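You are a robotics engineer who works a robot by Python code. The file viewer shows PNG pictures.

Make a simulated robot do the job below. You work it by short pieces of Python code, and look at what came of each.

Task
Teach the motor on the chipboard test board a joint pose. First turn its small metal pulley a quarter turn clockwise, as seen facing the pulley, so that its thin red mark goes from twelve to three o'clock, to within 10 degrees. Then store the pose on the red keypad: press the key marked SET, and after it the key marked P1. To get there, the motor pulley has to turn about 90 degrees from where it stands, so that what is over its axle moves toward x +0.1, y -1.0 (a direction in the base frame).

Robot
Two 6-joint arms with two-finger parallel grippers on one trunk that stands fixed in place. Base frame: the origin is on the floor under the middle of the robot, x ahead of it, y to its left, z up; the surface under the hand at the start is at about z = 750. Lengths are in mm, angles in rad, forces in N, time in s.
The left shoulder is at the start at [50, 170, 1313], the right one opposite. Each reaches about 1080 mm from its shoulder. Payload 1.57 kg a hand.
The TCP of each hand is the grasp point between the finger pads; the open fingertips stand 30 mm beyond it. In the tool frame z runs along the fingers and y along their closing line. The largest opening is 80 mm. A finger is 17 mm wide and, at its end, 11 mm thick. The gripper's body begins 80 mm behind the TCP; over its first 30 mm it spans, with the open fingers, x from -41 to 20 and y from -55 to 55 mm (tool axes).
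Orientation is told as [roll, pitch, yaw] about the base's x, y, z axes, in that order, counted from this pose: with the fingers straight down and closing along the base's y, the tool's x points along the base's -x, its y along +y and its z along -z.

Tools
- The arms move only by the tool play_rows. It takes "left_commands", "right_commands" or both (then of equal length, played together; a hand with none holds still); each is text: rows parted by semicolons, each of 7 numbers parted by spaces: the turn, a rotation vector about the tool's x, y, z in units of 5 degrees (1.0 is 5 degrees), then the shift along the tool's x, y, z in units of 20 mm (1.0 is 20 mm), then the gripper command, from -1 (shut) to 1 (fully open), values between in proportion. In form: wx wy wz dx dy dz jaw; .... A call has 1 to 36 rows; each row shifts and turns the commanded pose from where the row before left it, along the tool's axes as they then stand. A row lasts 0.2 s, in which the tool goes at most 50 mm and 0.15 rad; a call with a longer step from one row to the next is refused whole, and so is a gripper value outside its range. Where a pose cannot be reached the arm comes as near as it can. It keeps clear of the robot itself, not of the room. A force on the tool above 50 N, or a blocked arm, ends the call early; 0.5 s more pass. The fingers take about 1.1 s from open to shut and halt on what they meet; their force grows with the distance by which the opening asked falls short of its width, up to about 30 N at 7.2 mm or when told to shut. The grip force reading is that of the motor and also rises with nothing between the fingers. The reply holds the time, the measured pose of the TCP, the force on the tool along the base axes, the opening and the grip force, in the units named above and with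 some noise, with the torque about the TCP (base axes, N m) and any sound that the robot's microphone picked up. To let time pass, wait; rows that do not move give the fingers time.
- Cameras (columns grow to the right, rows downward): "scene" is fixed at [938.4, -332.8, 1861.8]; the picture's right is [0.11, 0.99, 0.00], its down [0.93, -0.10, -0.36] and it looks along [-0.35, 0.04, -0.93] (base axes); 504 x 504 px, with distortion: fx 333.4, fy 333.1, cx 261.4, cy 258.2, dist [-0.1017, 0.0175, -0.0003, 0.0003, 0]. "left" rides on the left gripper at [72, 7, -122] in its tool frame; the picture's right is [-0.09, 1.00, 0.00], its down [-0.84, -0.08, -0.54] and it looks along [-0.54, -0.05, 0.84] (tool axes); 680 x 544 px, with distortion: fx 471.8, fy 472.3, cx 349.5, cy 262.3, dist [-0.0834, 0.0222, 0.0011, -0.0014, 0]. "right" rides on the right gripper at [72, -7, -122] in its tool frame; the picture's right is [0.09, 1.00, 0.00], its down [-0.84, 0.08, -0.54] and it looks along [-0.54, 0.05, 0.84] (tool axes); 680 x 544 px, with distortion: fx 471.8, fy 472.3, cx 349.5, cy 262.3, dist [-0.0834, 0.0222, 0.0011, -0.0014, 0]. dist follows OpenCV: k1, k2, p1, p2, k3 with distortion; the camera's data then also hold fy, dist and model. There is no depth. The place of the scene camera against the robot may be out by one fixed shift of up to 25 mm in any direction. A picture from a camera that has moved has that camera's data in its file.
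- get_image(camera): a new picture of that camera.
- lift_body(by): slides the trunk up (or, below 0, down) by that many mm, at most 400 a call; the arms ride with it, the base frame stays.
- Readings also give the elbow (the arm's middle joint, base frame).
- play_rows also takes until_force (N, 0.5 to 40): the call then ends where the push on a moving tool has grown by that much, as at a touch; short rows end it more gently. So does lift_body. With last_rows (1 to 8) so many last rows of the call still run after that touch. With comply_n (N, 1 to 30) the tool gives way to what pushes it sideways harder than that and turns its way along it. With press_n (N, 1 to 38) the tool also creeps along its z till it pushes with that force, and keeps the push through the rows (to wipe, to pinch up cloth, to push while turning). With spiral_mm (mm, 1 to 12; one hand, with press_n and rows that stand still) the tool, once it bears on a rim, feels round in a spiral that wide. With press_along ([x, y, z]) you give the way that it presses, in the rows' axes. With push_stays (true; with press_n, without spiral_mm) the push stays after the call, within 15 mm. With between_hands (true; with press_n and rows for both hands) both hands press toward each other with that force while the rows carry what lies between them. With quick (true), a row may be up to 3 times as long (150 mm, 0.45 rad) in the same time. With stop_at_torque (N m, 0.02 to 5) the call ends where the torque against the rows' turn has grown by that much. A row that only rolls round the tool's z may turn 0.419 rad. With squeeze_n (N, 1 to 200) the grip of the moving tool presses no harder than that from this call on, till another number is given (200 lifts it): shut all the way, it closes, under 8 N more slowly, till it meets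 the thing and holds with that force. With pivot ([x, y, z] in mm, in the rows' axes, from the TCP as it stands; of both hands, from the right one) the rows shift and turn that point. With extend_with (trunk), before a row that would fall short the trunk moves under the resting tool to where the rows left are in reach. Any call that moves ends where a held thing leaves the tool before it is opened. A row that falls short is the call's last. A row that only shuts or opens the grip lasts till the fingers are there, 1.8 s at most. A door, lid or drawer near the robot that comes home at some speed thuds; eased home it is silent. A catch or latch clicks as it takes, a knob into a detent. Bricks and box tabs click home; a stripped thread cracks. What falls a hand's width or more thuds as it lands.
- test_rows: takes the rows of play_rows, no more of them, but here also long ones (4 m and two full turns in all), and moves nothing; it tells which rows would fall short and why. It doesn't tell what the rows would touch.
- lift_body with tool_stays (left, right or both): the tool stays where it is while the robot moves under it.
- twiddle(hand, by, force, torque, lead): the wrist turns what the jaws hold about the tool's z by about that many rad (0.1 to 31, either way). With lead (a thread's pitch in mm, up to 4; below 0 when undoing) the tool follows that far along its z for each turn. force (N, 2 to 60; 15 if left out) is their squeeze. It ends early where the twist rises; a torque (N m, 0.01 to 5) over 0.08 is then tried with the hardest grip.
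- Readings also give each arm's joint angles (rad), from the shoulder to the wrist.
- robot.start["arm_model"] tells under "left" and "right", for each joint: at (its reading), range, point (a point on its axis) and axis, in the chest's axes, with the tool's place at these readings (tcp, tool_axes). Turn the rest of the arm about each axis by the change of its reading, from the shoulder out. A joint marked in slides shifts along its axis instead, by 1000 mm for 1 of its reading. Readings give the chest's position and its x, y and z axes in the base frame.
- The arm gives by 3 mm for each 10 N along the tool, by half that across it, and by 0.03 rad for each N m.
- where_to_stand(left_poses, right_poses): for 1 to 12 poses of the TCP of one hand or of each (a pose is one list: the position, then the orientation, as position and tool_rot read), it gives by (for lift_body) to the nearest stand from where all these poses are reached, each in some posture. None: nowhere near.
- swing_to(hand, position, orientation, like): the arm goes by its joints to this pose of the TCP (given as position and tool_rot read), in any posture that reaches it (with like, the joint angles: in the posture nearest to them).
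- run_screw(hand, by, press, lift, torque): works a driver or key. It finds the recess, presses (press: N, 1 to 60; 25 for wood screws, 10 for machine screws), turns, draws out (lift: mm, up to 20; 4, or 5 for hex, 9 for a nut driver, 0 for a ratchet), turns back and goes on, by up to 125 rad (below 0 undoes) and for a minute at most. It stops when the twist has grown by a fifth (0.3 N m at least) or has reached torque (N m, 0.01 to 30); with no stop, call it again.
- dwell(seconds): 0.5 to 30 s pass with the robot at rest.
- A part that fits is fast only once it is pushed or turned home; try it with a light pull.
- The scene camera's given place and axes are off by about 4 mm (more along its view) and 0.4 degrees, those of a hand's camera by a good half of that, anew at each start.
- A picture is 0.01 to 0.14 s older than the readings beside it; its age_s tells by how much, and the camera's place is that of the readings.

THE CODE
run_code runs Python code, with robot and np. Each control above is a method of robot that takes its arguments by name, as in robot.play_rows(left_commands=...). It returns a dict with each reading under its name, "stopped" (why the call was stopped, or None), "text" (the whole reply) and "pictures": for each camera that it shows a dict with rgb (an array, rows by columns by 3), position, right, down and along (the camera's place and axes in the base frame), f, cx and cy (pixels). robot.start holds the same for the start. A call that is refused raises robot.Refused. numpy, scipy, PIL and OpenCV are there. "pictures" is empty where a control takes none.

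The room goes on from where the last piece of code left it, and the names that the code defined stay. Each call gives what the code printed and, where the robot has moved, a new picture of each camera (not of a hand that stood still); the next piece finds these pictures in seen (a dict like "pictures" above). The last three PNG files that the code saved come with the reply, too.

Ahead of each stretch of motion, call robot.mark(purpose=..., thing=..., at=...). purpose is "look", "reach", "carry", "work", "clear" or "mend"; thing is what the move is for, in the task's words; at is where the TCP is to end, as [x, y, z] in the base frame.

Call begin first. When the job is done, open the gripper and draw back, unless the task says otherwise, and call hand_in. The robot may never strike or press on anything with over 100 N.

Request:
begin()

```text
The code runs in /workdir/runs/start0.
time_s: 0.0
left_position: [793.3, 170.0, 1091.5]
left_tool_rot: [0.0, 0.001, -0.001]
left_contact_force: [0.4, 0.1, -0.5]
left_wrist_torque: [0.02, -0.02, 0.0]
left_finger_gap: 79.9
left_grasp_force: 0.0
left_joint angles: [0.0, 0.0, 0.162, 0.18, 0.0, -1.571, 0.0]
left_elbow: [694.8, 169.0, 1313.3]
right_position: [451.3, -491.0, 1091.8]
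right_tool_rot: [0.001, -0.001, -0.001]
right_contact_force: [0.1, 0.5, -0.7]
right_wrist_torque: [0.01, -0.02, 0.0]
right_finger_gap: 79.9
right_grasp_force: 0.0
right_joint angles: [0.674, 0.0, 0.056, 0.056, 0.0, -1.571, -0.674]
right_elbow: [373.8, -429.1, 1315.0]
trunk travel left (down, up): [-818.0, 152.0]
chest position: [-0.1, -0.1, 1312.5]
chest axes: [[1.0, 0.0, -0.0005], [0.0, 1.0, 0.0004], [0.0005, -0.0004, 1.0]]
at 0 s; pictures: scene, right, left
```

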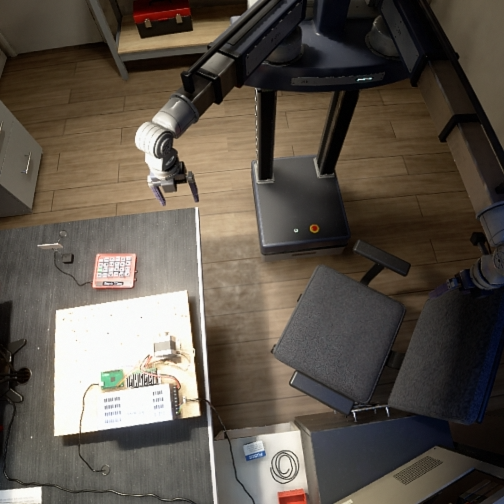

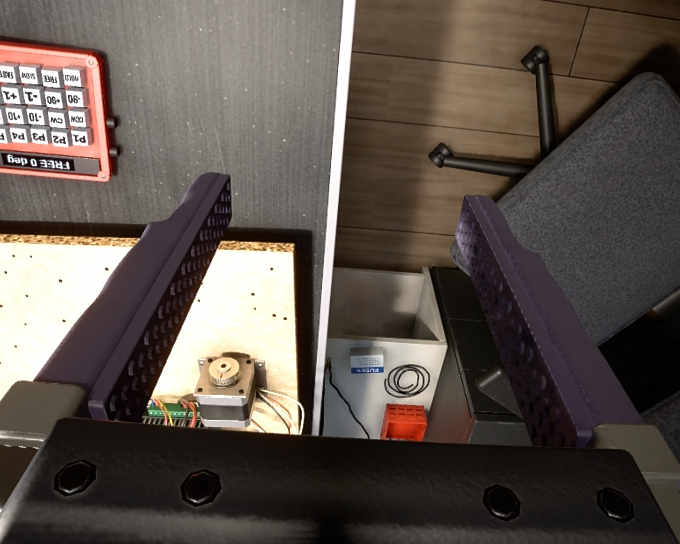

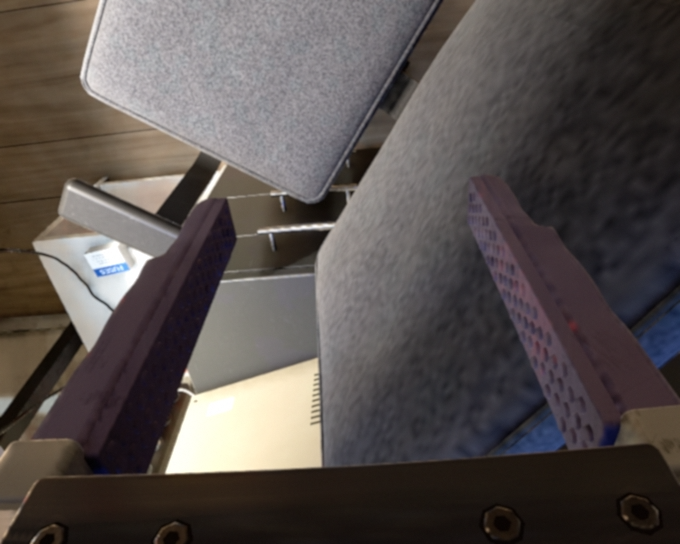

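```python
import cv2, json
from PIL import Image
S=robot.start
print(S.keys())
for k,v in S['pictures'].items():
    print(k,{a:b for a,b in v.items() if a!='rgb'})
print(json.dumps(S['arm_model']['right'],default=lambda x:np.array(x).tolist()))
def crop(p,x0,y0,x1,y1,s,name):
    im=Image.fromarray(np.asarray(p['rgb']).astype(np.uint8)).crop((x0,y0,x1,y1))
    im=im.resize((int((x1-x0)*s),int((y1-y0)*s)),Image.BICUBIC); im.save(name)
crop(S['pictures']['scene'],40,230,230,450,5,'a.png')
crop(S['pictures']['right'],160,320,320,450,7,'b.png')
crop(S['pictures']['right'],0,30,140,200,6,'c.png')
```

```text
dict_keys(['stopped', 'text', 'time_s', 'left_position', 'left_tool_rot', 'left_contact_force', 'left_wrist_torque', 'left_finger_gap', 'left_grasp_force', 'left_joint angles', 'left_elbow', 'right_position', 'right_tool_rot', 'right_contact_force', 'right_wrist_torque', 'right_finger_gap', 'right_grasp_force', 'right_joint angles', 'right_elbow', 'trunk travel left (down, up)', 'chest position', 'chest axes', 'pictures', 'arm_model'])
scene {'position': array([ 938.4, -332.8, 1861.8]), 'right': array([0.1098, 0.994 , 0.    ]), 'down': array([ 0.9286, -0.1026, -0.3567]), 'along': array([-0.3546,  0.0392, -0.9342]), 'f': 333.4, 'cx': 261.4, 'cy': 258.2, 'fy': 333.1, 'dist': array([-0.1017,  0.0175, -0.0003,  0.0003,  0.    ]), 'model': 'radial', 'age_s': 0.041}
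right {'position': array([ 377.8, -496.8, 1214.7]), 'right': array([-9.120e-02,  9.959e-01, -7.000e-04]), 'down': array([0.8356, 0.0769, 0.5439]), 'along': array([ 0.5417,  0.0491, -0.8391]), 'f': 471.8, 'cx': 349.5, 'cy': 262.3, 'fy': 472.3, 'dist': array([-0.0834,  0.0222,  0.0011, -0.0014,  0.    ]), 'model': 'radial', 'age_s': 0.022}
left {'position': array([ 721.4,  176.3, 1213.8]), 'right': array([9.330e-02, 9.957e-01, 2.000e-04]), 'down': array([ 0.8368, -0.0786,  0.5418]), 'along': array([ 0.5394, -0.0503, -0.8405]), 'f': 471.8, 'cx': 349.5, 'cy': 262.3, 'fy': 472.3, 'dist': array([-0.0834,  0.0222,  0.0011, -0.0014,  0.    ]), 'model': 'radial', 'age_s': 0.03}
{"at": [0.67422, 0.0, 0.05655, 0.05655, -0.00052, -1.56992, -0.67405], "range": [[-1.8675, 1.8675], [0.0, 0.0], [0.0, 0.24435], [0.0, 0.24435], [-2.86234, 2.86234], [-2.00713, 2.00713], [-3.00197, 3.00197]], "point": [[49.4, -169.5, -109.2], [49.4, -169.4, 0.8], [312.3, -379.6, 1.0], [372.2, -427.4, 1.1], [372.2, -427.4, 1.1], [450.3, -489.8, 1.1], [450.3, -489.9, -63.9]], "axis": [[0.0005, -0.0004, -1.0], [0.0, 0.0, 0.0], [0.7812, -0.6243, 0.0007], [0.7812, -0.6243, 0.0007], [0.7812, -0.6243, 0.0007], [-0.6243, -0.7812, 0.0006], [0.0008, -0.0014, -1.0]], "slides": [false, false, true, true, false, false, false], "tcp": [450.4, -490.1, -218.9], "tool_axes": [[-1.0, 0.0002, -0.0008], [0.0002, 1.0, -0.0014], [0.0008, -0.0014, -1.0]]}
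at 0 s; pictures: a.png, b.png, c.png
```

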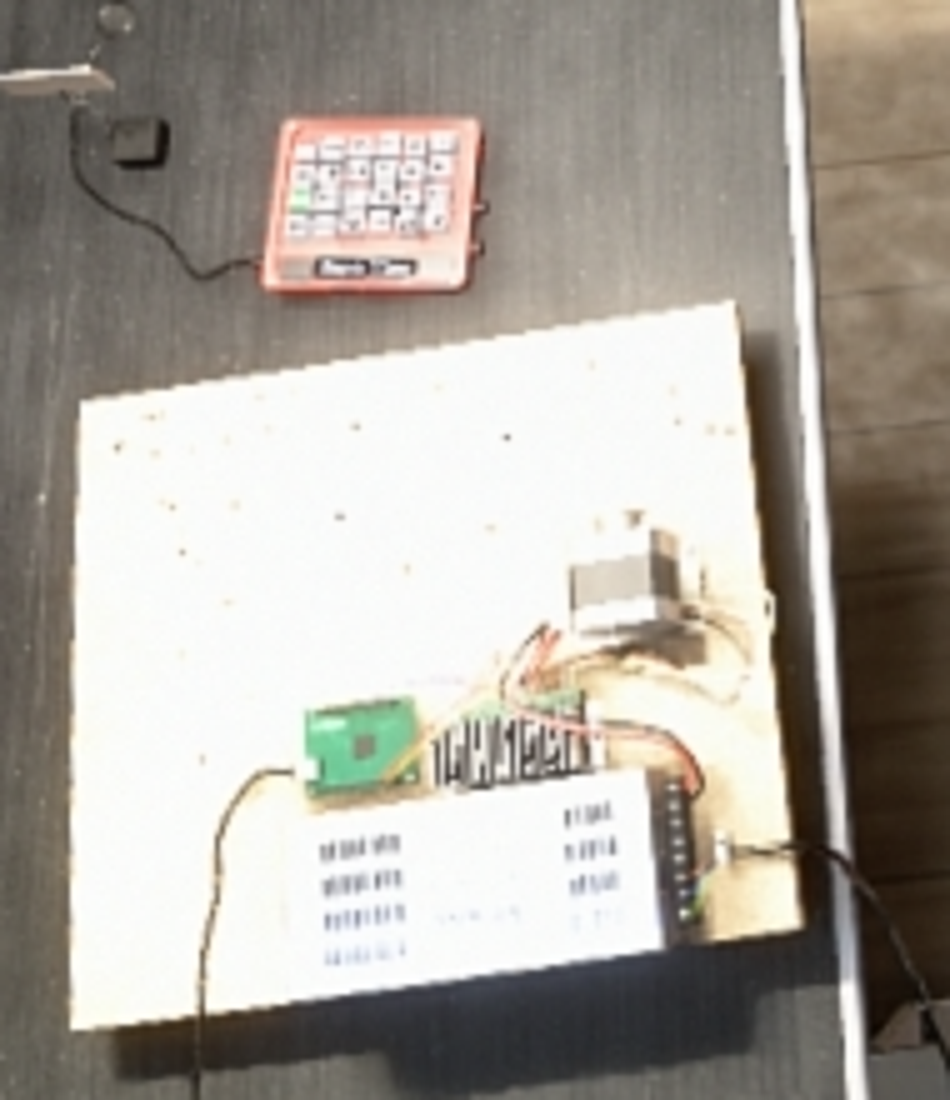

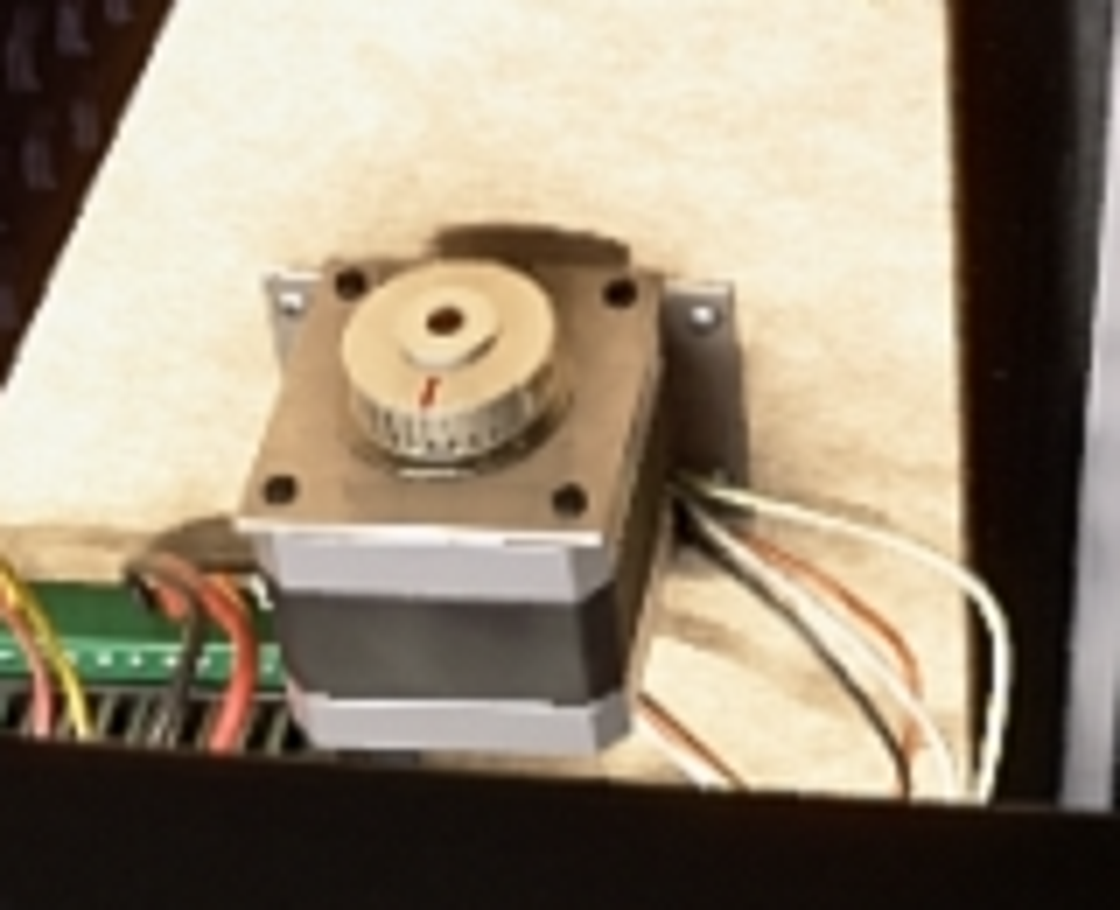

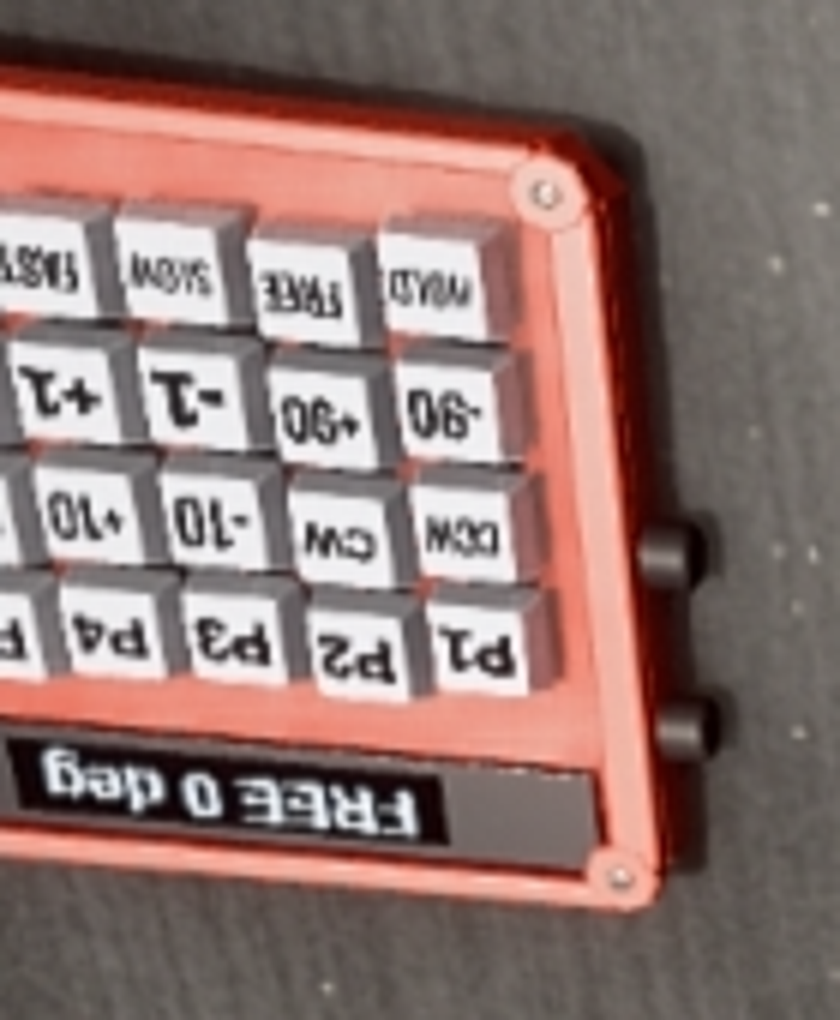

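```python
from scipy.spatial.transform import Rotation as Rot
def ray(p,u,v):
    K=np.array([[p['f'],0,p['cx']],[0,p['fy'],p['cy']],[0,0,1]])
    x,y=cv2.undistortPoints(np.array([[[u,v]]],float),K,np.array(p['dist']))[0,0]
    d=x*np.array(p['right'])+y*np.array(p['down'])+np.array(p['along'])
    return np.array(p['position'],float),d/np.linalg.norm(d)
def proj(p,P):
    P=np.atleast_2d(P)-np.array(p['position'])
    Q=np.stack([P@p['right'],P@p['down'],P@p['along']],1)
    K=np.array([[p['f'],0,p['cx']],[0,p['fy'],p['cy']],[0,0,1]])
    return cv2.projectPoints(Q.astype(float),np.zeros(3),np.zeros(3),K,np.array(p['dist']))[0][:,0]
def atz(p,u,v,z):
    o,d=ray(p,u,v); return o+d*(z-o[2])/d[2]
def tri(obs):
    A=np.zeros((3,3));b=np.zeros(3);R=[]
    for p,u,v in obs:
        o,d=ray(p,u,v);M=np.eye(3)-np.outer(d,d);A+=M;b+=M@o;R.append((o,M))
    X=np.linalg.solve(A,b)
    return X,[round(float(np.linalg.norm(M@(X-o))),1) for o,M in R]
np.set_printoptions(precision=2,suppress=True)
sc=S['pictures']['scene'];r0=S['pictures']['right'];l0=S['pictures']['left']
def A(x,y): return (sc,40+x/5-.5,230+y/5-.5)
def B(x,y): return (r0,160+x/7-.5,320+y/7-.5)
def C(x,y): return (r0,x/6-.5,30+y/6-.5)
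print('board corner',tri([A(735,300),(r0,294,251)]))
print('P1',tri([A(433,220),C(478,652)]))
print('HOLD',tri([A(441,142),C(435,290)]))
print('disp',tri([A(366,267),C(230,790)]))
print('motor dark top centre',tri([A(612,582),B(440,648)]))
print('table edge',atz(sc,198,209,750),atz(sc,213,500,750),atz(r0,345,10,750),atz(r0,314,430,750))
for n,c in [('down 100','0 0 0 0 0 5 1'),('down 250','0 0 0 0 0 12.5 1'),('down 20','0 0 0 0 0 1 1')]:
    print(n,robot.test_rows(right_commands=c)['text'])
print(json.dumps(S['arm_model']['left'],default=lambda x:np.array(x).tolist()))
crop(sc,252,150,504,504,3,'a.png')
crop(sc,0,0,504,504,2,'b.png')
```

```text
board corner (array([ 624.65, -535.71,  822.09]), [6.7, 6.7])
P1 (array([ 537.89, -749.77,  785.41]), [8.4, 8.4])
HOLD (array([ 481.05, -745.24,  786.23]), [8.8, 8.8])
disp (array([ 565.99, -798.62,  781.68]), [7.5, 7.5])
motor dark top centre (array([ 805.36, -604.01,  876.05]), [6.1, 6.1])
table edge [ 290.44 -504.04  750.  ] [1254.04 -510.24  750.  ] [ 412.47 -497.75  750.  ] [ 989.7  -495.95  750.  ]
down 100 right hand would fall short: row 1 (row 1: the arm can't take that pose from this posture; short by 99.0 mm and 0.0 rad; the last pose is in reach with the trunk moved by -100.0 mm; with extend_with the robot looks for a place from which the rows are in reach)
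down 250 right hand would fall short: row 1 (row 1: the arm can't take that pose from this posture; short by 249.0 mm and 0.0 rad; the last pose is in reach with the trunk moved by -250.0 mm; with extend_with the robot looks for a place from which the rows are in reach)
down 20 right hand would fall short: row 1 (row 1: the arm can't take that pose from this posture; short by 20.0 mm and 0.0 rad; no clear posture reaches the last pose from here; with extend_with the robot looks for a place from which the rows are in reach)
{"at": [0.0, 0.0, 0.16214, 0.18029, 0.0, -1.57097, 0.0], "range": [[-1.8675, 1.8675], [0.0, 0.0], [0.0, 0.24435], [0.0, 0.24435], [-2.86234, 2.86234], [-2.00713, 2.00713], [-3.00197, 3.00197]], "point": [[49.4, 170.5, -109.4], [49.4, 170.6, 0.6], [491.6, 170.6, 0.8], [691.9, 170.6, 0.9], [691.9, 170.6, 0.9], [791.9, 170.6, 1.0], [791.9, 170.6, -64.0]], "axis": [[-0.0005, 0.0004, 1.0], [0.0, 0.0, 0.0], [1.0, 0.0, 0.0005], [1.0, 0.0, 0.0005], [-1.0, 0.0, -0.0005], [0.0, -1.0, 0.0004], [-0.0004, 0.0004, 1.0]], "slides": [false, false, true, true, false, false, false], "tcp": [792.0, 170.5, -219.0], "tool_axes": [[-1.0, 0.0, -0.0004], [0.0, 1.0, -0.0004], [0.0004, -0.0004, -1.0]]}
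at 0 s; pictures: scene, a.png, b.png
```

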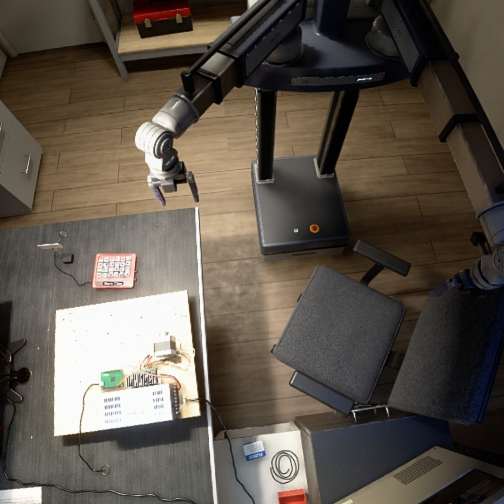

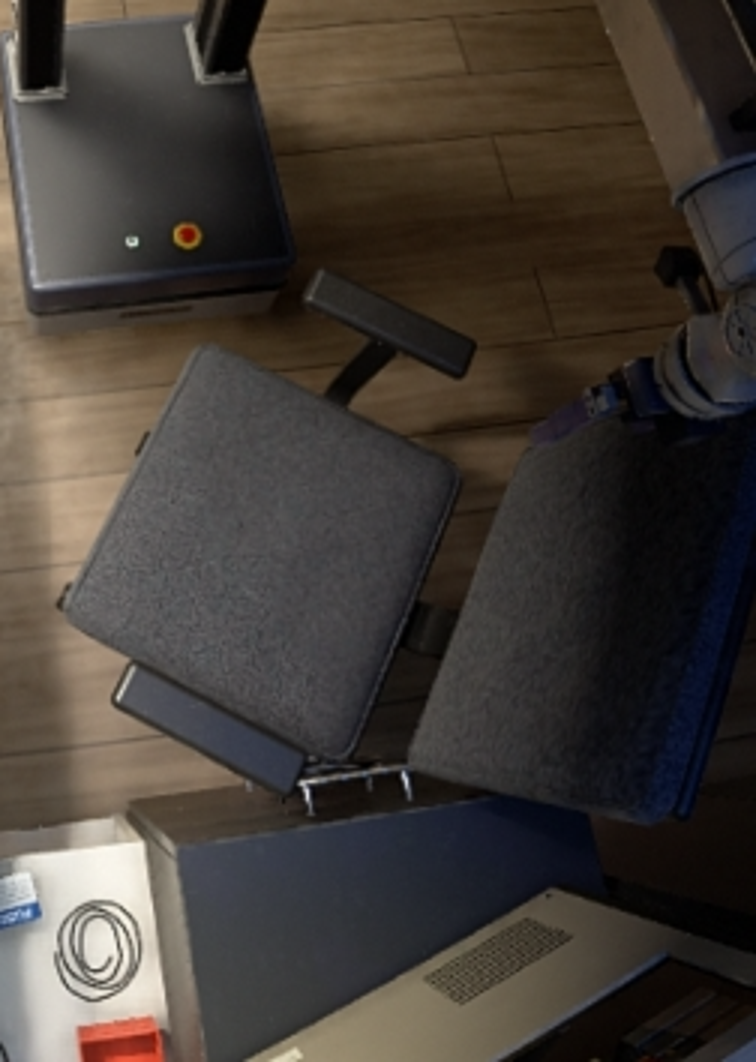

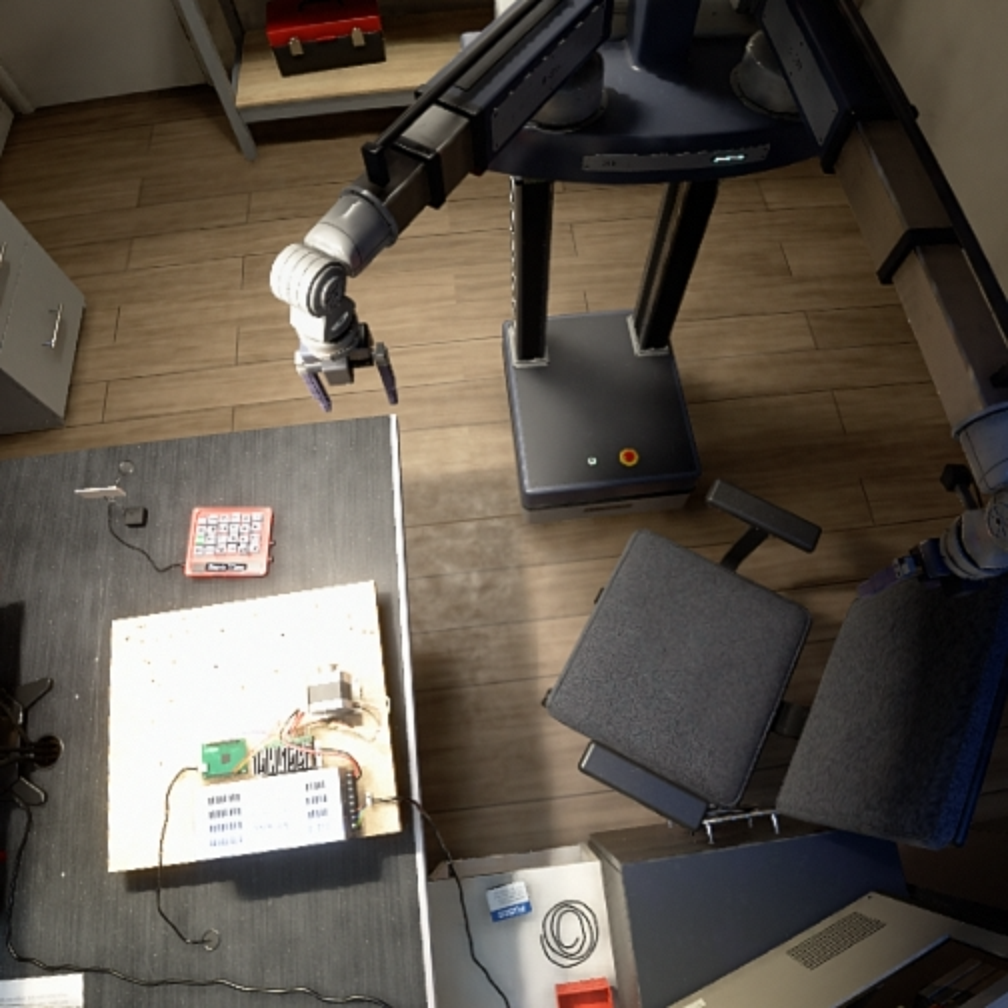

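```python
def cropg(p,x0,y0,x1,y1,s,name,g=1.0,pts=None):
    a=(255*(np.asarray(p['rgb'])/255.)**g).astype(np.uint8)
    im=Image.fromarray(a).crop((x0,y0,x1,y1)).resize((int((x1-x0)*s),int((y1-y0)*s)),Image.BICUBIC)
    a=np.array(im)
    if pts is not None:
        for u,v in proj(p,np.array(pts,float)):
            cv2.circle(a,(int(round((u+.5-x0)*s)),int(round((v+.5-y0)*s))),2,(0,255,0),-1)
    Image.fromarray(a).save(name)
def avg(cam,n=8):
    ps=[robot.get_image(camera=cam)['pictures'][cam] for i in range(n)]
    p=dict(ps[-1]); p['rgb']=np.mean([np.asarray(q['rgb'],float) for q in ps],0)
    for k in ('position','right','down','along'): p[k]=np.mean([q[k] for q in ps],0)
    return p
sc=avg('scene');r0=avg('right');l0=avg('left')
tips=[[451+dx,-490.5+dy,1062] for dx in(-8.5,8.5) for dy in (-51,-40,40,51)]
cropg(sc,125,90,225,220,8,'a.png',0.7,tips+[[450.5,-490,1313]])
tipsl=[[793+dx,170+dy,1062] for dx in(-8.5,8.5) for dy in (-51,-40,40,51)]
cropg(sc,340,200,504,440,5,'b.png',0.6,tipsl)
cropg(sc,130,280,210,380,10,'c.png',2.5)
print(r0['position'],r0['along'])
```

```text
[ 377.8 -496.8 1214.7] [ 0.54  0.05 -0.84]
at 0 s; pictures: a.png, b.png, c.png
```

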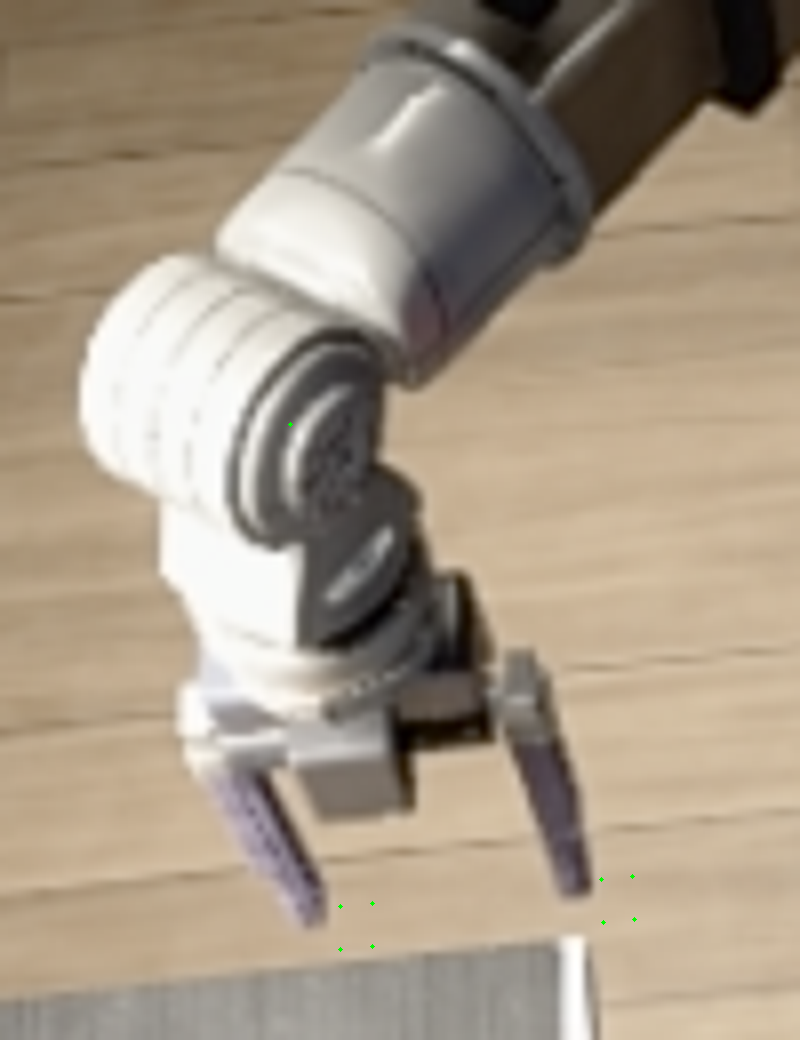

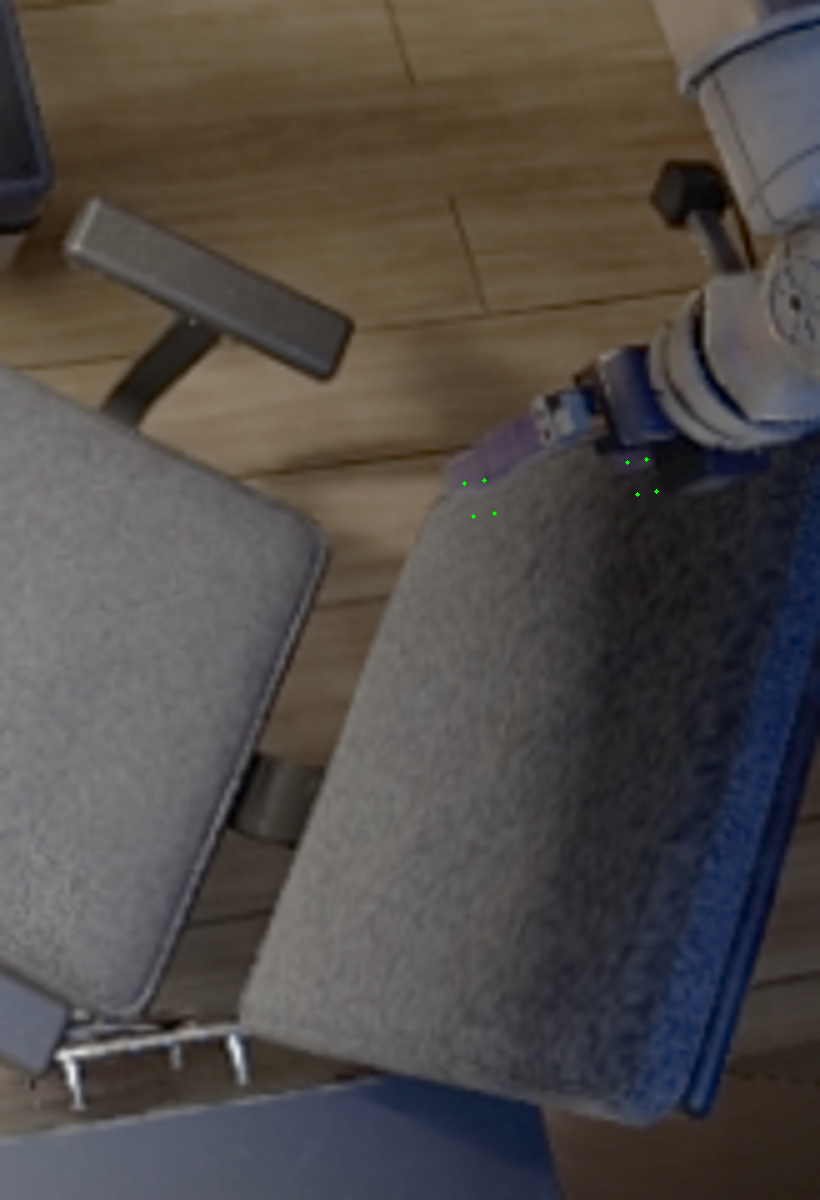

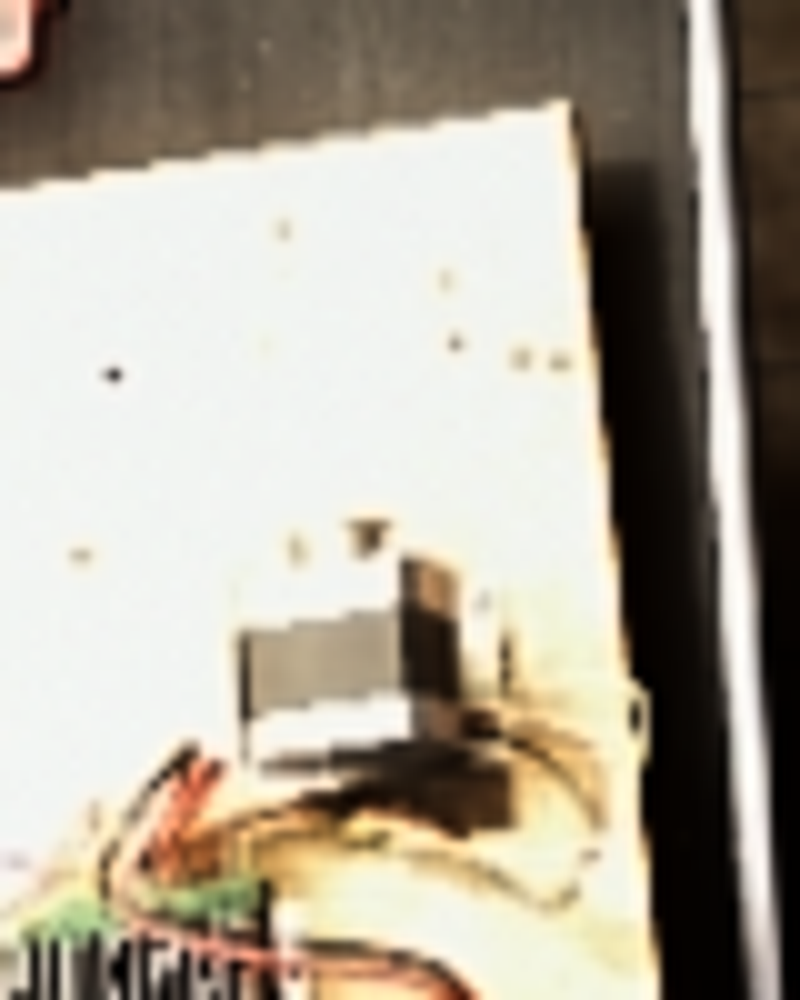

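```python
from scipy.optimize import least_squares
def px(x0,y0,s): return lambda x,y:(x0+x/s-.5,y0+y/s-.5)
a_=px(125,90,8);b_=px(340,200,5);c_=px(130,280,10);A_=px(40,230,5);B_=px(160,320,7);C_=px(0,30,6)
known=[([451+8.5,-490.5-45.5,1062],a_(312,927)),([451+8.5,-490.5+45.5,1062],a_(576,897)),([793-8.5,130,1062],b_(443,466)),([450.5,-490,1313],a_(230,400))]
pairs=[(c_(568,100),r0,(294,251)),(A_(433,220),r0,C_(478,652)),(A_(441,142),r0,C_(435,290)),(A_(366,267),r0,C_(230,790)),(c_(398,608),r0,B_(580,602)),(c_(403,690),r0,B_(590,706)),
 (b_(243,1015),l0,(316,264)),(b_(135,1015),l0,(316,203)),((273,351),l0,(83,86))]
def shifted(s):
    p=dict(sc);p['position']=np.array(sc['position'])+s;return p
def res(s):
    p=shifted(s);r=[]
    for P,uv in known: r+=list(proj(p,P)[0]-uv)
    for i,(uv,q,uv2) in enumerate(pairs[:6]):
        o1,d1=ray(p,*uv);o2,d2=ray(q,*uv2);n=np.cross(d1,d2);n/=np.linalg.norm(n);r.append((o1-o2)@n/3)
    return r
f=least_squares(res,np.zeros(3),diff_step=None,x_scale=10,method='lm');print(f.x,f.fun)
sc2=shifted(f.x)
for uv,q,uv2 in pairs: print(tri([(sc2,*uv),(q,*uv2)]))
print('far armrest',tri([(sc2,290,383),(l0,60,212)]),tri([(sc2,296,371),(l0,70,180)]))
for z in (650,700):
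  print('near armrest',[atz(sc2,*b_(x,y),z) for x,y in[(95,200),(68,250),(355,325),(328,380)]])
print('backrest near bottom',atz(sc2,*b_(435,510),600))
for z in (950,1000,1050):
  print('backrest top',[atz(sc2,*b_(x,y),z) for x,y in[(620,1100),(710,1110),(790,490),(818,700)]])
print('wall?',atz(sc2,405,10,0),atz(sc2,500,130,0))
print('table corner',atz(sc2,198,208,750), 'post',atz(sc2,50,246,750),atz(sc2,50,246,850))
cropg(l0,0,0,680,544,1.6,'a.png',0.7)
cropg(sc,250,0,504,260,4,'b.png',0.5)
cropg(sc,0,200,150,320,7,'c.png',1)
```

```text
[12.3  16.23  3.18] [-0.   -0.12 -0.5   0.24  0.46 -0.68  0.34  0.28  0.08  0.45  0.75 -0.14
 -0.72 -0.81]
(array([ 632.12, -530.35,  807.75]), [0.1, 0.1])
(array([ 542.21, -747.14,  774.76]), [0.7, 0.7])
(array([ 484.42, -742.42,  775.8 ]), [1.1, 1.1])
(array([ 570.61, -796.13,  772.09]), [0.2, 0.2])
(array([ 801.28, -576.31,  866.53]), [1.1, 1.1])
(array([ 825.57, -575.33,  867.45]), [1.2, 1.2])
(array([1064.18,   99.36,  678.32]), [0.8, 0.8])
(array([1071.94,   85.93,  470.41]), [1.0, 1.0])
(array([ 832.54, -254.05,  465.3 ]), [3.7, 3.7])
far armrest (array([ 956.55, -222.02,  676.61]), [3.8, 3.8]) (array([ 918.8 , -195.73,  668.12]), [4.7, 4.7])
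near armrest [array([452.34, 131.44, 650.  ]), array([492.75, 100.36, 650.  ]), array([580.82, 317.11, 650.  ]), array([622.9 , 283.12, 650.  ])]
near armrest [array([472.85, 113.01, 700.  ]), array([511.59,  83.2 , 700.  ]), array([596.04, 291.03, 700.  ]), array([636.39, 258.44, 700.  ])]
backrest near bottom [725.67 367.63 600.  ]
backrest top [array([1110.63,  197.16,  950.  ]), array([1123.7 ,  245.62,  950.  ]), array([804.09, 402.3 , 950.  ]), array([924.96, 377.01, 950.  ])]
backrest top [array([1101.89,  169.09, 1000.  ]), array([1114.25,  214.89, 1000.  ]), array([ 812.1 ,  363.02, 1000.  ]), array([ 926.37,  339.11, 1000.  ])]
backrest top [array([1093.15,  141.01, 1050.  ]), array([1104.79,  184.17, 1050.  ]), array([ 820.11,  323.73, 1050.  ]), array([ 927.77,  301.21, 1050.  ])]
wall? [-2076.03  1365.45     0.  ] [-596.18 1680.53    0.  ]
table corner [ 296.52 -488.14  750.  ] post [  390.4  -1061.07   750.  ] [ 440.66 -994.29  850.  ]
at 0 s; pictures: a.png, b.png, c.png
```

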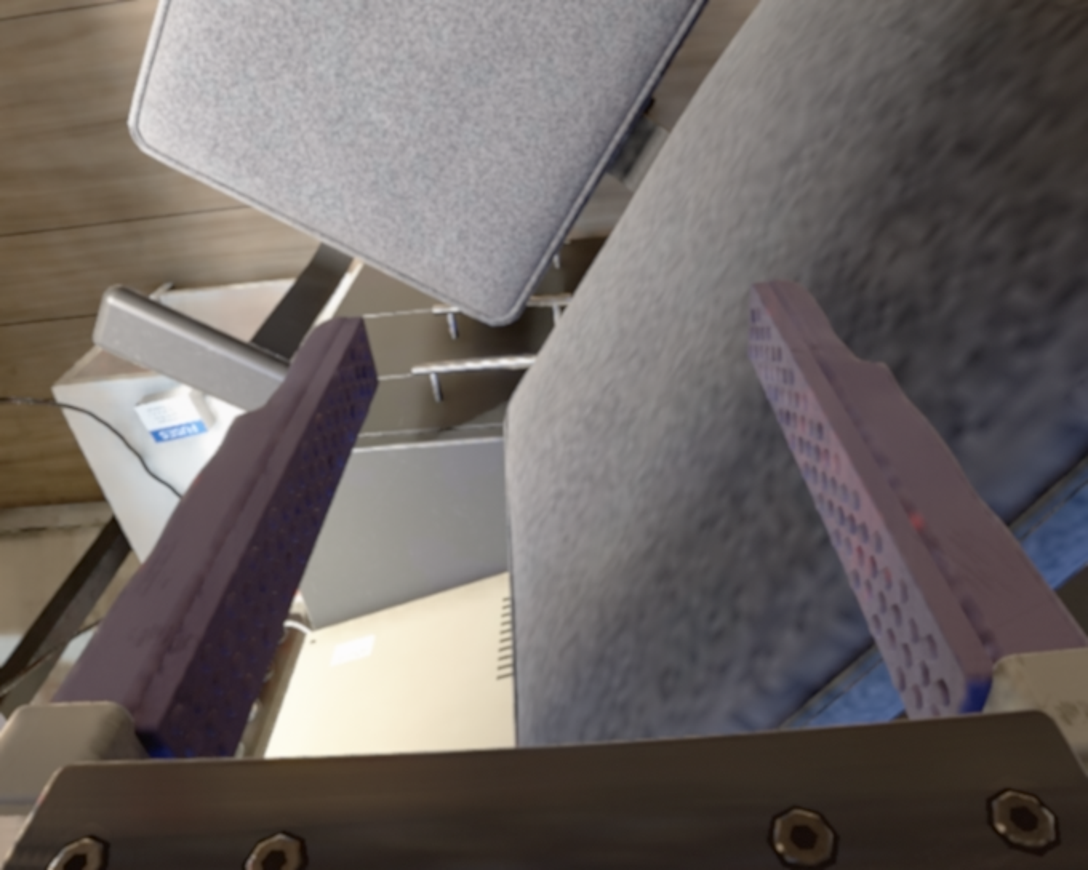

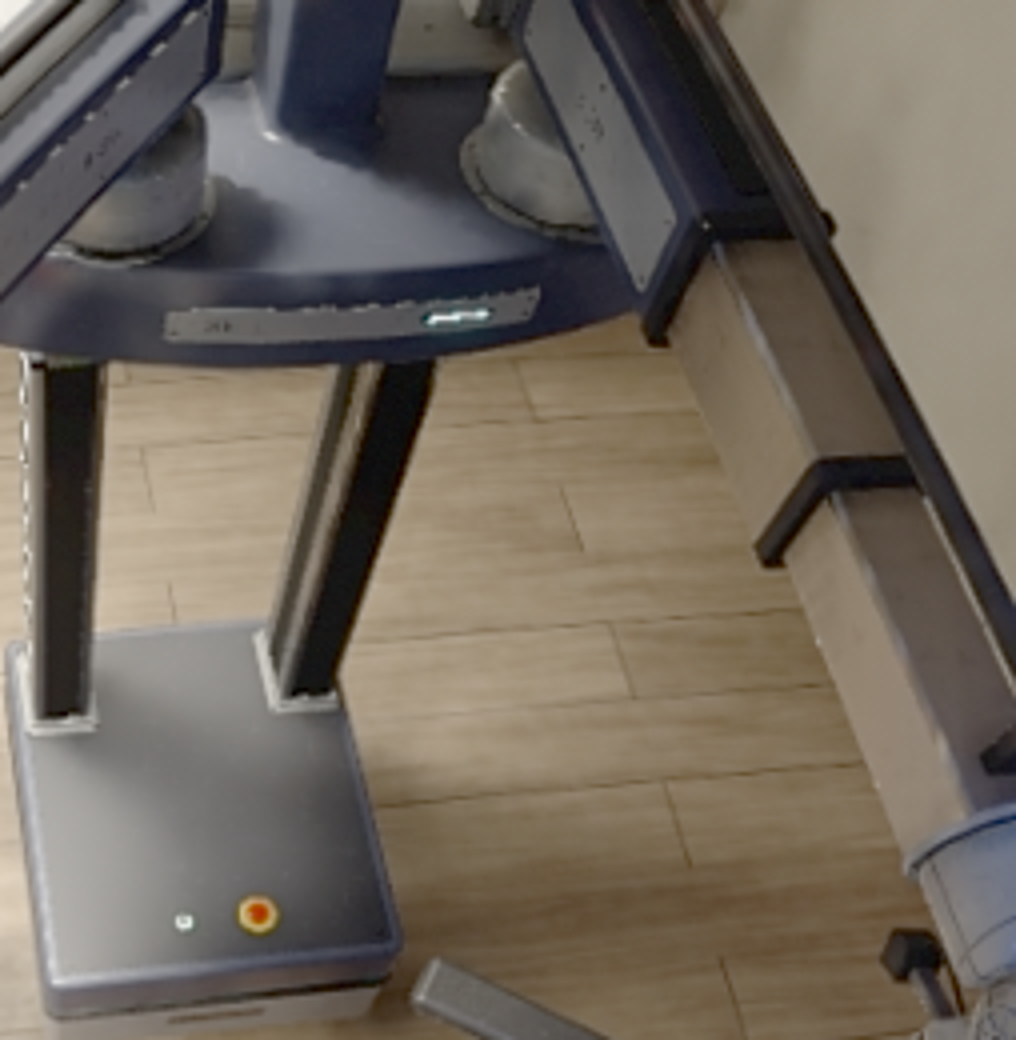

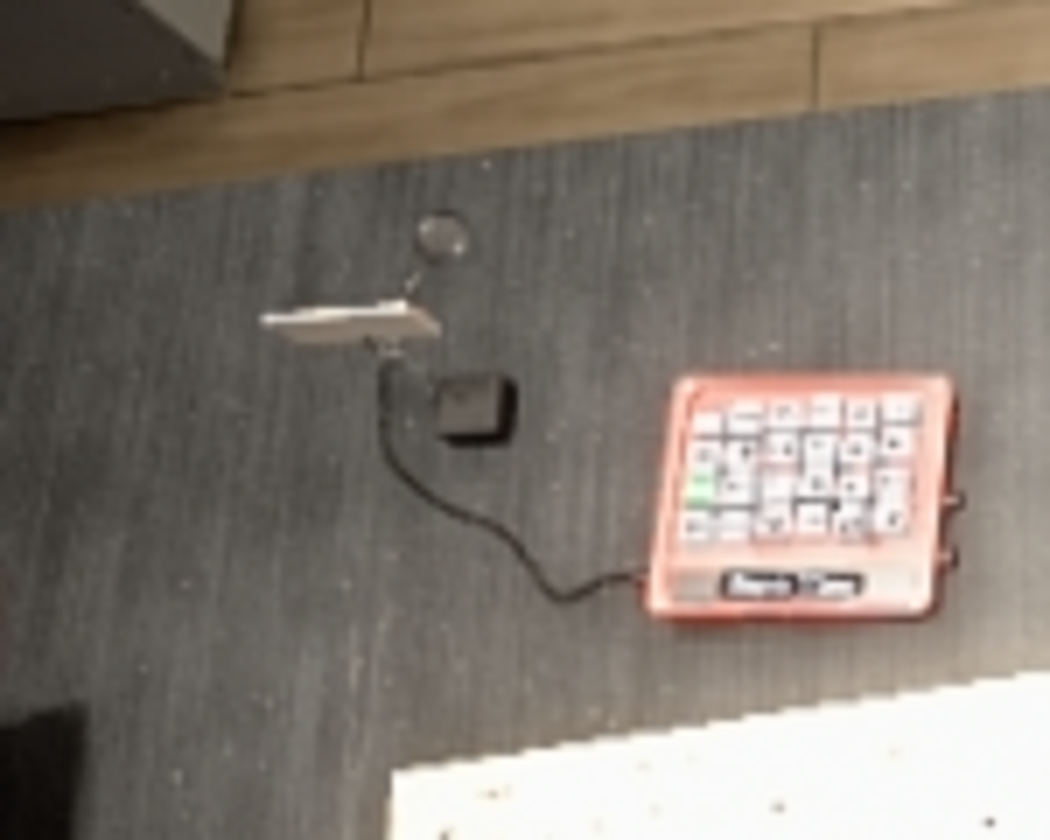

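```python
cs=[atz(sc2,*A_(x,y),807) for x,y in[(735,300),(80,402),(72,1030),(803,928)]];print(cs)
e=cs[1]-cs[0];print('front edge',e/np.linalg.norm(e),np.linalg.norm(e));e=cs[3]-cs[0];print('side',np.degrees(np.arctan2(e[1],e[0])),np.linalg.norm(e))
e=atz(r0,0,242,807)-atz(r0,294,251,807);print(np.degrees(np.arctan2(e[0],-e[1])))
t1=atz(r0,*B_(238,521),868);t2=atz(r0,*B_(602,534),868);print(t1,t2,np.linalg.norm(t1-t2))
yaw=np.radians(6.5);ax=np.array([np.cos(yaw),np.sin(yaw),0]);lat=np.array([-ax[1],ax[0],0]);up=np.array([0,0,1.])
def onpl(p,uv,P,n):
    o,d=ray(p,*uv);return o+d*((P-o)@n)/(d@n)
hs=[onpl(r0,B_(*q),(t1+t2)/2,ax) for q in[(349,283),(620,292),(280,490),(568,500)]];print(hs);Cb=np.mean(hs,0);print(Cb)
for n,q in [('shaft end',(444,319)),('face centre',(448,336)),('face L',(341,340)),('face R',(555,333))]:
    P=atz(r0,*B_(*q),Cb[2]);print(n,P,(P-Cb)@ax,(P-Cb)@lat)
for n,q in [('rim front top',(425,412)),('rim back top',(432,462))]:
    P=atz(r0,*B_(*q),Cb[2]+16);print(n,P,(P-Cb)@ax,(P-Cb)@lat)
cropg(r0,190,345,260,410,14,'a.png',1.3)
cropg(r0,0,0,680,544,1.6,'b.png',0.6)
```

```text
[array([ 631.97, -529.96,  807.  ]), array([ 657.61, -976.05,  807.  ]), array([1046.54, -952.56,  807.  ]), array([1021.51, -506.11,  807.  ])]
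front edge [ 0.06 -1.    0.  ] 446.82135070905383
side 3.504396757824959 390.26255121780173
3.0407976037560096
[ 786.66 -629.73  868.  ] [ 783.49 -573.04  868.  ] 56.78493455070911
[array([ 787.82, -625.51,  814.5 ]), array([ 782.54, -579.15,  817.14]), array([ 787.8 , -625.31,  860.22]), array([ 782.56, -579.29,  862.53])]
[ 785.18 -602.31  838.6 ]
shaft end [ 769.6  -603.07  838.6 ] -15.570957782352396 1.0064325198439557
face centre [ 773.37 -602.66  838.6 ] -11.771169923546962 0.9885464602530102
face L [ 776.1  -620.04  838.6 ] -11.031162174160638 -16.583734815905654
face R [ 770.92 -585.41  838.6 ] -12.25970637188876 18.411825231622114
rim front top [ 773.77 -602.8   854.6 ] -11.391826993653654 0.80983407075492
rim back top [ 785.1  -602.42  854.6 ] -0.09172056313099405 -0.10022357261336355
at 0 s; pictures: a.png, b.png
```

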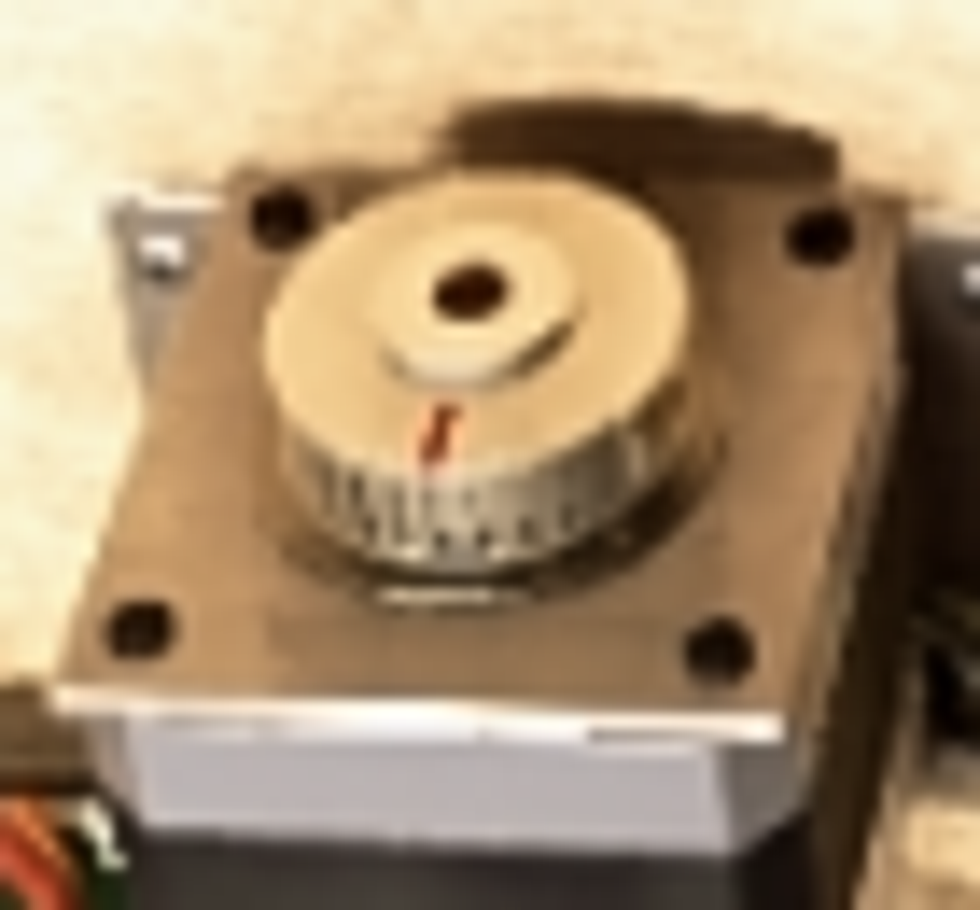

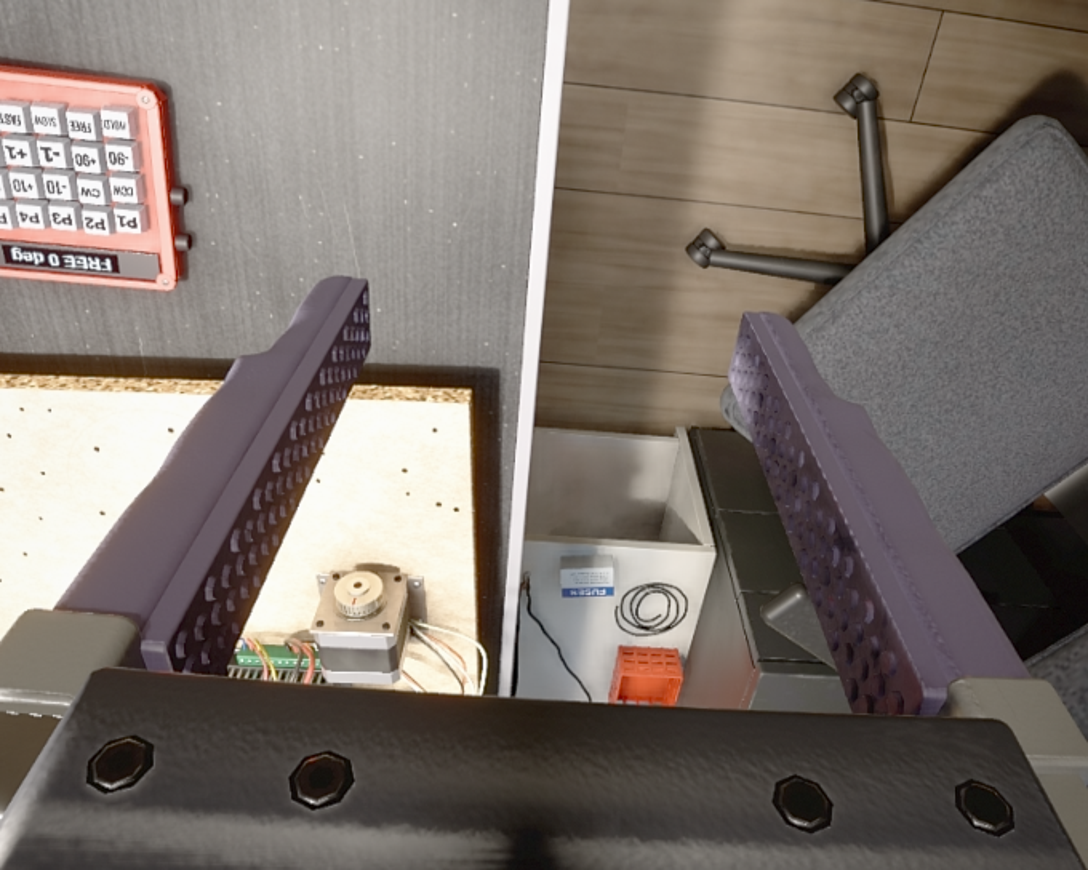

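```python
yaw=np.radians(3.3);ax=np.array([np.cos(yaw),np.sin(yaw),0]);lat=np.array([-ax[1],ax[0],0])
def rv(a,t): return Rot.from_rotvec(np.array(a,float)*t).as_matrix()
R0=np.diag([-1.,1,-1])
def rpy2R(r): return Rot.from_euler('xyz',r).as_matrix()@R0
def R2rpy(R): return Rot.from_matrix(R@R0.T).as_euler('xyz')
chest=np.array(S['chest position']);
def fk(q,hand='right',cz=None):
    m=S['arm_model'][hand];P=np.array(m['tcp'],float);R=np.array(m['tool_axes'],float).T
    for i in range(6,-1,-1):
        d=q[i]-m['at'][i];a=np.array(m['axis'][i],float)
        if np.linalg.norm(a)<.5: continue
        a/=np.linalg.norm(a)
        if m['slides'][i]: P=P+1000*d*a
        else:
            Q=rv(a,d);c=np.array(m['point'][i]);P=c+Q@(P-c);R=Q@R
    return P+np.array([0,0,chest[2] if cz is None else cz]),Rot.from_matrix(R).as_matrix()
def ik(P,R,q0):
    def mk(x): return [x[0],0,x[1],x[1],x[2],x[3],x[4]]
    def r(x):
        p,Q=fk(mk(x),cz=x[5]*1000);return np.r_[p-P,200*Rot.from_matrix(Q@R.T).as_rotvec()]
    s=least_squares(r,[q0[0],(q0[2]+q0[3])/2,q0[4],q0[5],q0[6],1.0]);return np.array(mk(s.x)),s.x[5]*1000
LW=220.
def gpose(G,phi,wz,ct=np.array([0,0,27.])):
    # tool point ct lies at G; closing line square to the axle, azimuth phi about the axle; wrist centre at height wz
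    u=rv(ax,phi)@up
    def mk(th):
        z=ax*np.cos(th)-u*np.sin(th);x=u*np.cos(th)+ax*np.sin(th);R=np.stack([x,np.cross(z,x),z],1);return G-R@ct,R
    from scipy.optimize import brentq
    th=brentq(lambda t:(mk(t)[0]-LW*mk(t)[1][:,2])[2]-wz,-.5,1.4)
    return mk(th)+(th,)
G=np.array([776.3,-602.6,838.6]);WZ=918.
q=np.array([.6,0,.1,.1,.7,-.5,2.0])
for ph in (-45,-30,-15,0,15,30,45,55):
    P,R,th=gpose(G,np.radians(ph),WZ);q,cz=ik(P,R,q)
    low=min((P+R@np.array([x,y,z]))[2] for x in(-41,20) for y in(-55,55) for z in(-80,-110))
    lf=min((P+R@np.array([x,y,30]))[2] for x in(-8.5,8.5) for y in(-32,32))
    print(ph,P,round(np.degrees(th),1),q,round(cz),'body',round(low-807,1),'finger',round(lf-807,1))
print(fk(S['right_joint angles']),S['right_position'])
Pr=np.array(S['right_position']);Rr=rpy2R(S['right_tool_rot'])
pts=[Pr+Rr@np.array([x,y,z]) for x in(-8.5,8.5) for y in(-51,-40,40,51) for z in (30,0,-30,-60)]
cropg(r0,0,150,340,450,3.4,'a.png',0.5,pts);cropg(r0,400,150,680,470,3.4,'b.png',0.5,pts)
# backrest top
for z in (1000,1050,1100,1150): print(z,atz(l0,520,452,z),atz(l0,678,330,z),atz(sc2,*b_(680,1090),z),atz(sc2,*b_(818,600),z))
```

```text
-45 [ 751.79 -595.32  847.28] 27.0 [ 0.63  0.    0.11  0.11  0.78 -0.47  1.46] 917 body 1.3 finger 2.7
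-30 [ 750.98 -599.04  847.28] 21.8 [ 0.68  0.    0.12  0.12  0.99 -0.62  1.51] 917 body 5.5 finger 7.8
-15 [ 750.75 -601.74  847.28] 19.4 [ 0.71  0.    0.13  0.13  1.07 -0.74  1.67] 917 body 14.4 finger 14.6
0 [ 750.78 -604.07  847.28] 18.8 [ 0.74  0.    0.13  0.13  1.13 -0.84  1.88] 917 body 27.2 finger 22.6
15 [ 751.02 -606.39  847.28] 19.4 [ 0.76  0.    0.14  0.14  1.16 -0.95  2.1 ] 917 body 14.4 finger 14.6
30 [ 751.56 -609.05  847.28] 21.8 [ 0.78  0.    0.15  0.15  1.19 -1.06  2.32] 917 body 5.5 finger 7.8
45 [ 752.79 -612.65  847.28] 27.0 [ 0.8   0.    0.17  0.17  1.22 -1.22  2.54] 917 body 1.3 finger 2.7
55 [ 754.69 -616.26  847.28] 34.1 [ 0.81  0.    0.18  0.18  1.24 -1.39  2.68] 917 body 1.5 finger 0.4
(array([ 449.5 , -489.09, 1093.6 ]), array([[-1.,  0.,  0.],
       [ 0.,  1., -0.],
       [-0., -0., -1.]])) [451.3, -491.0, 1091.8]
1000 [1039.09  275.41 1000.  ] [ 927.32  362.49 1000.  ] [1102.52  201.76 1000.  ] [ 874.1   357.98 1000.  ]
1050 [ 964.79  252.23 1050.  ] [ 879.17  318.95 1050.  ] [1093.74  171.8  1050.  ] [ 878.53  318.99 1050.  ]
1100 [ 890.5   229.05 1100.  ] [ 831.01  275.41 1100.  ] [1084.97  141.84 1100.  ] [ 882.96  279.99 1100.  ]
1150 [ 816.2   205.87 1150.  ] [ 782.85  231.86 1150.  ] [1076.19  111.88 1150.  ] [ 887.38  241.   1150.  ]
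at 0 s; pictures: a.png, b.png
```

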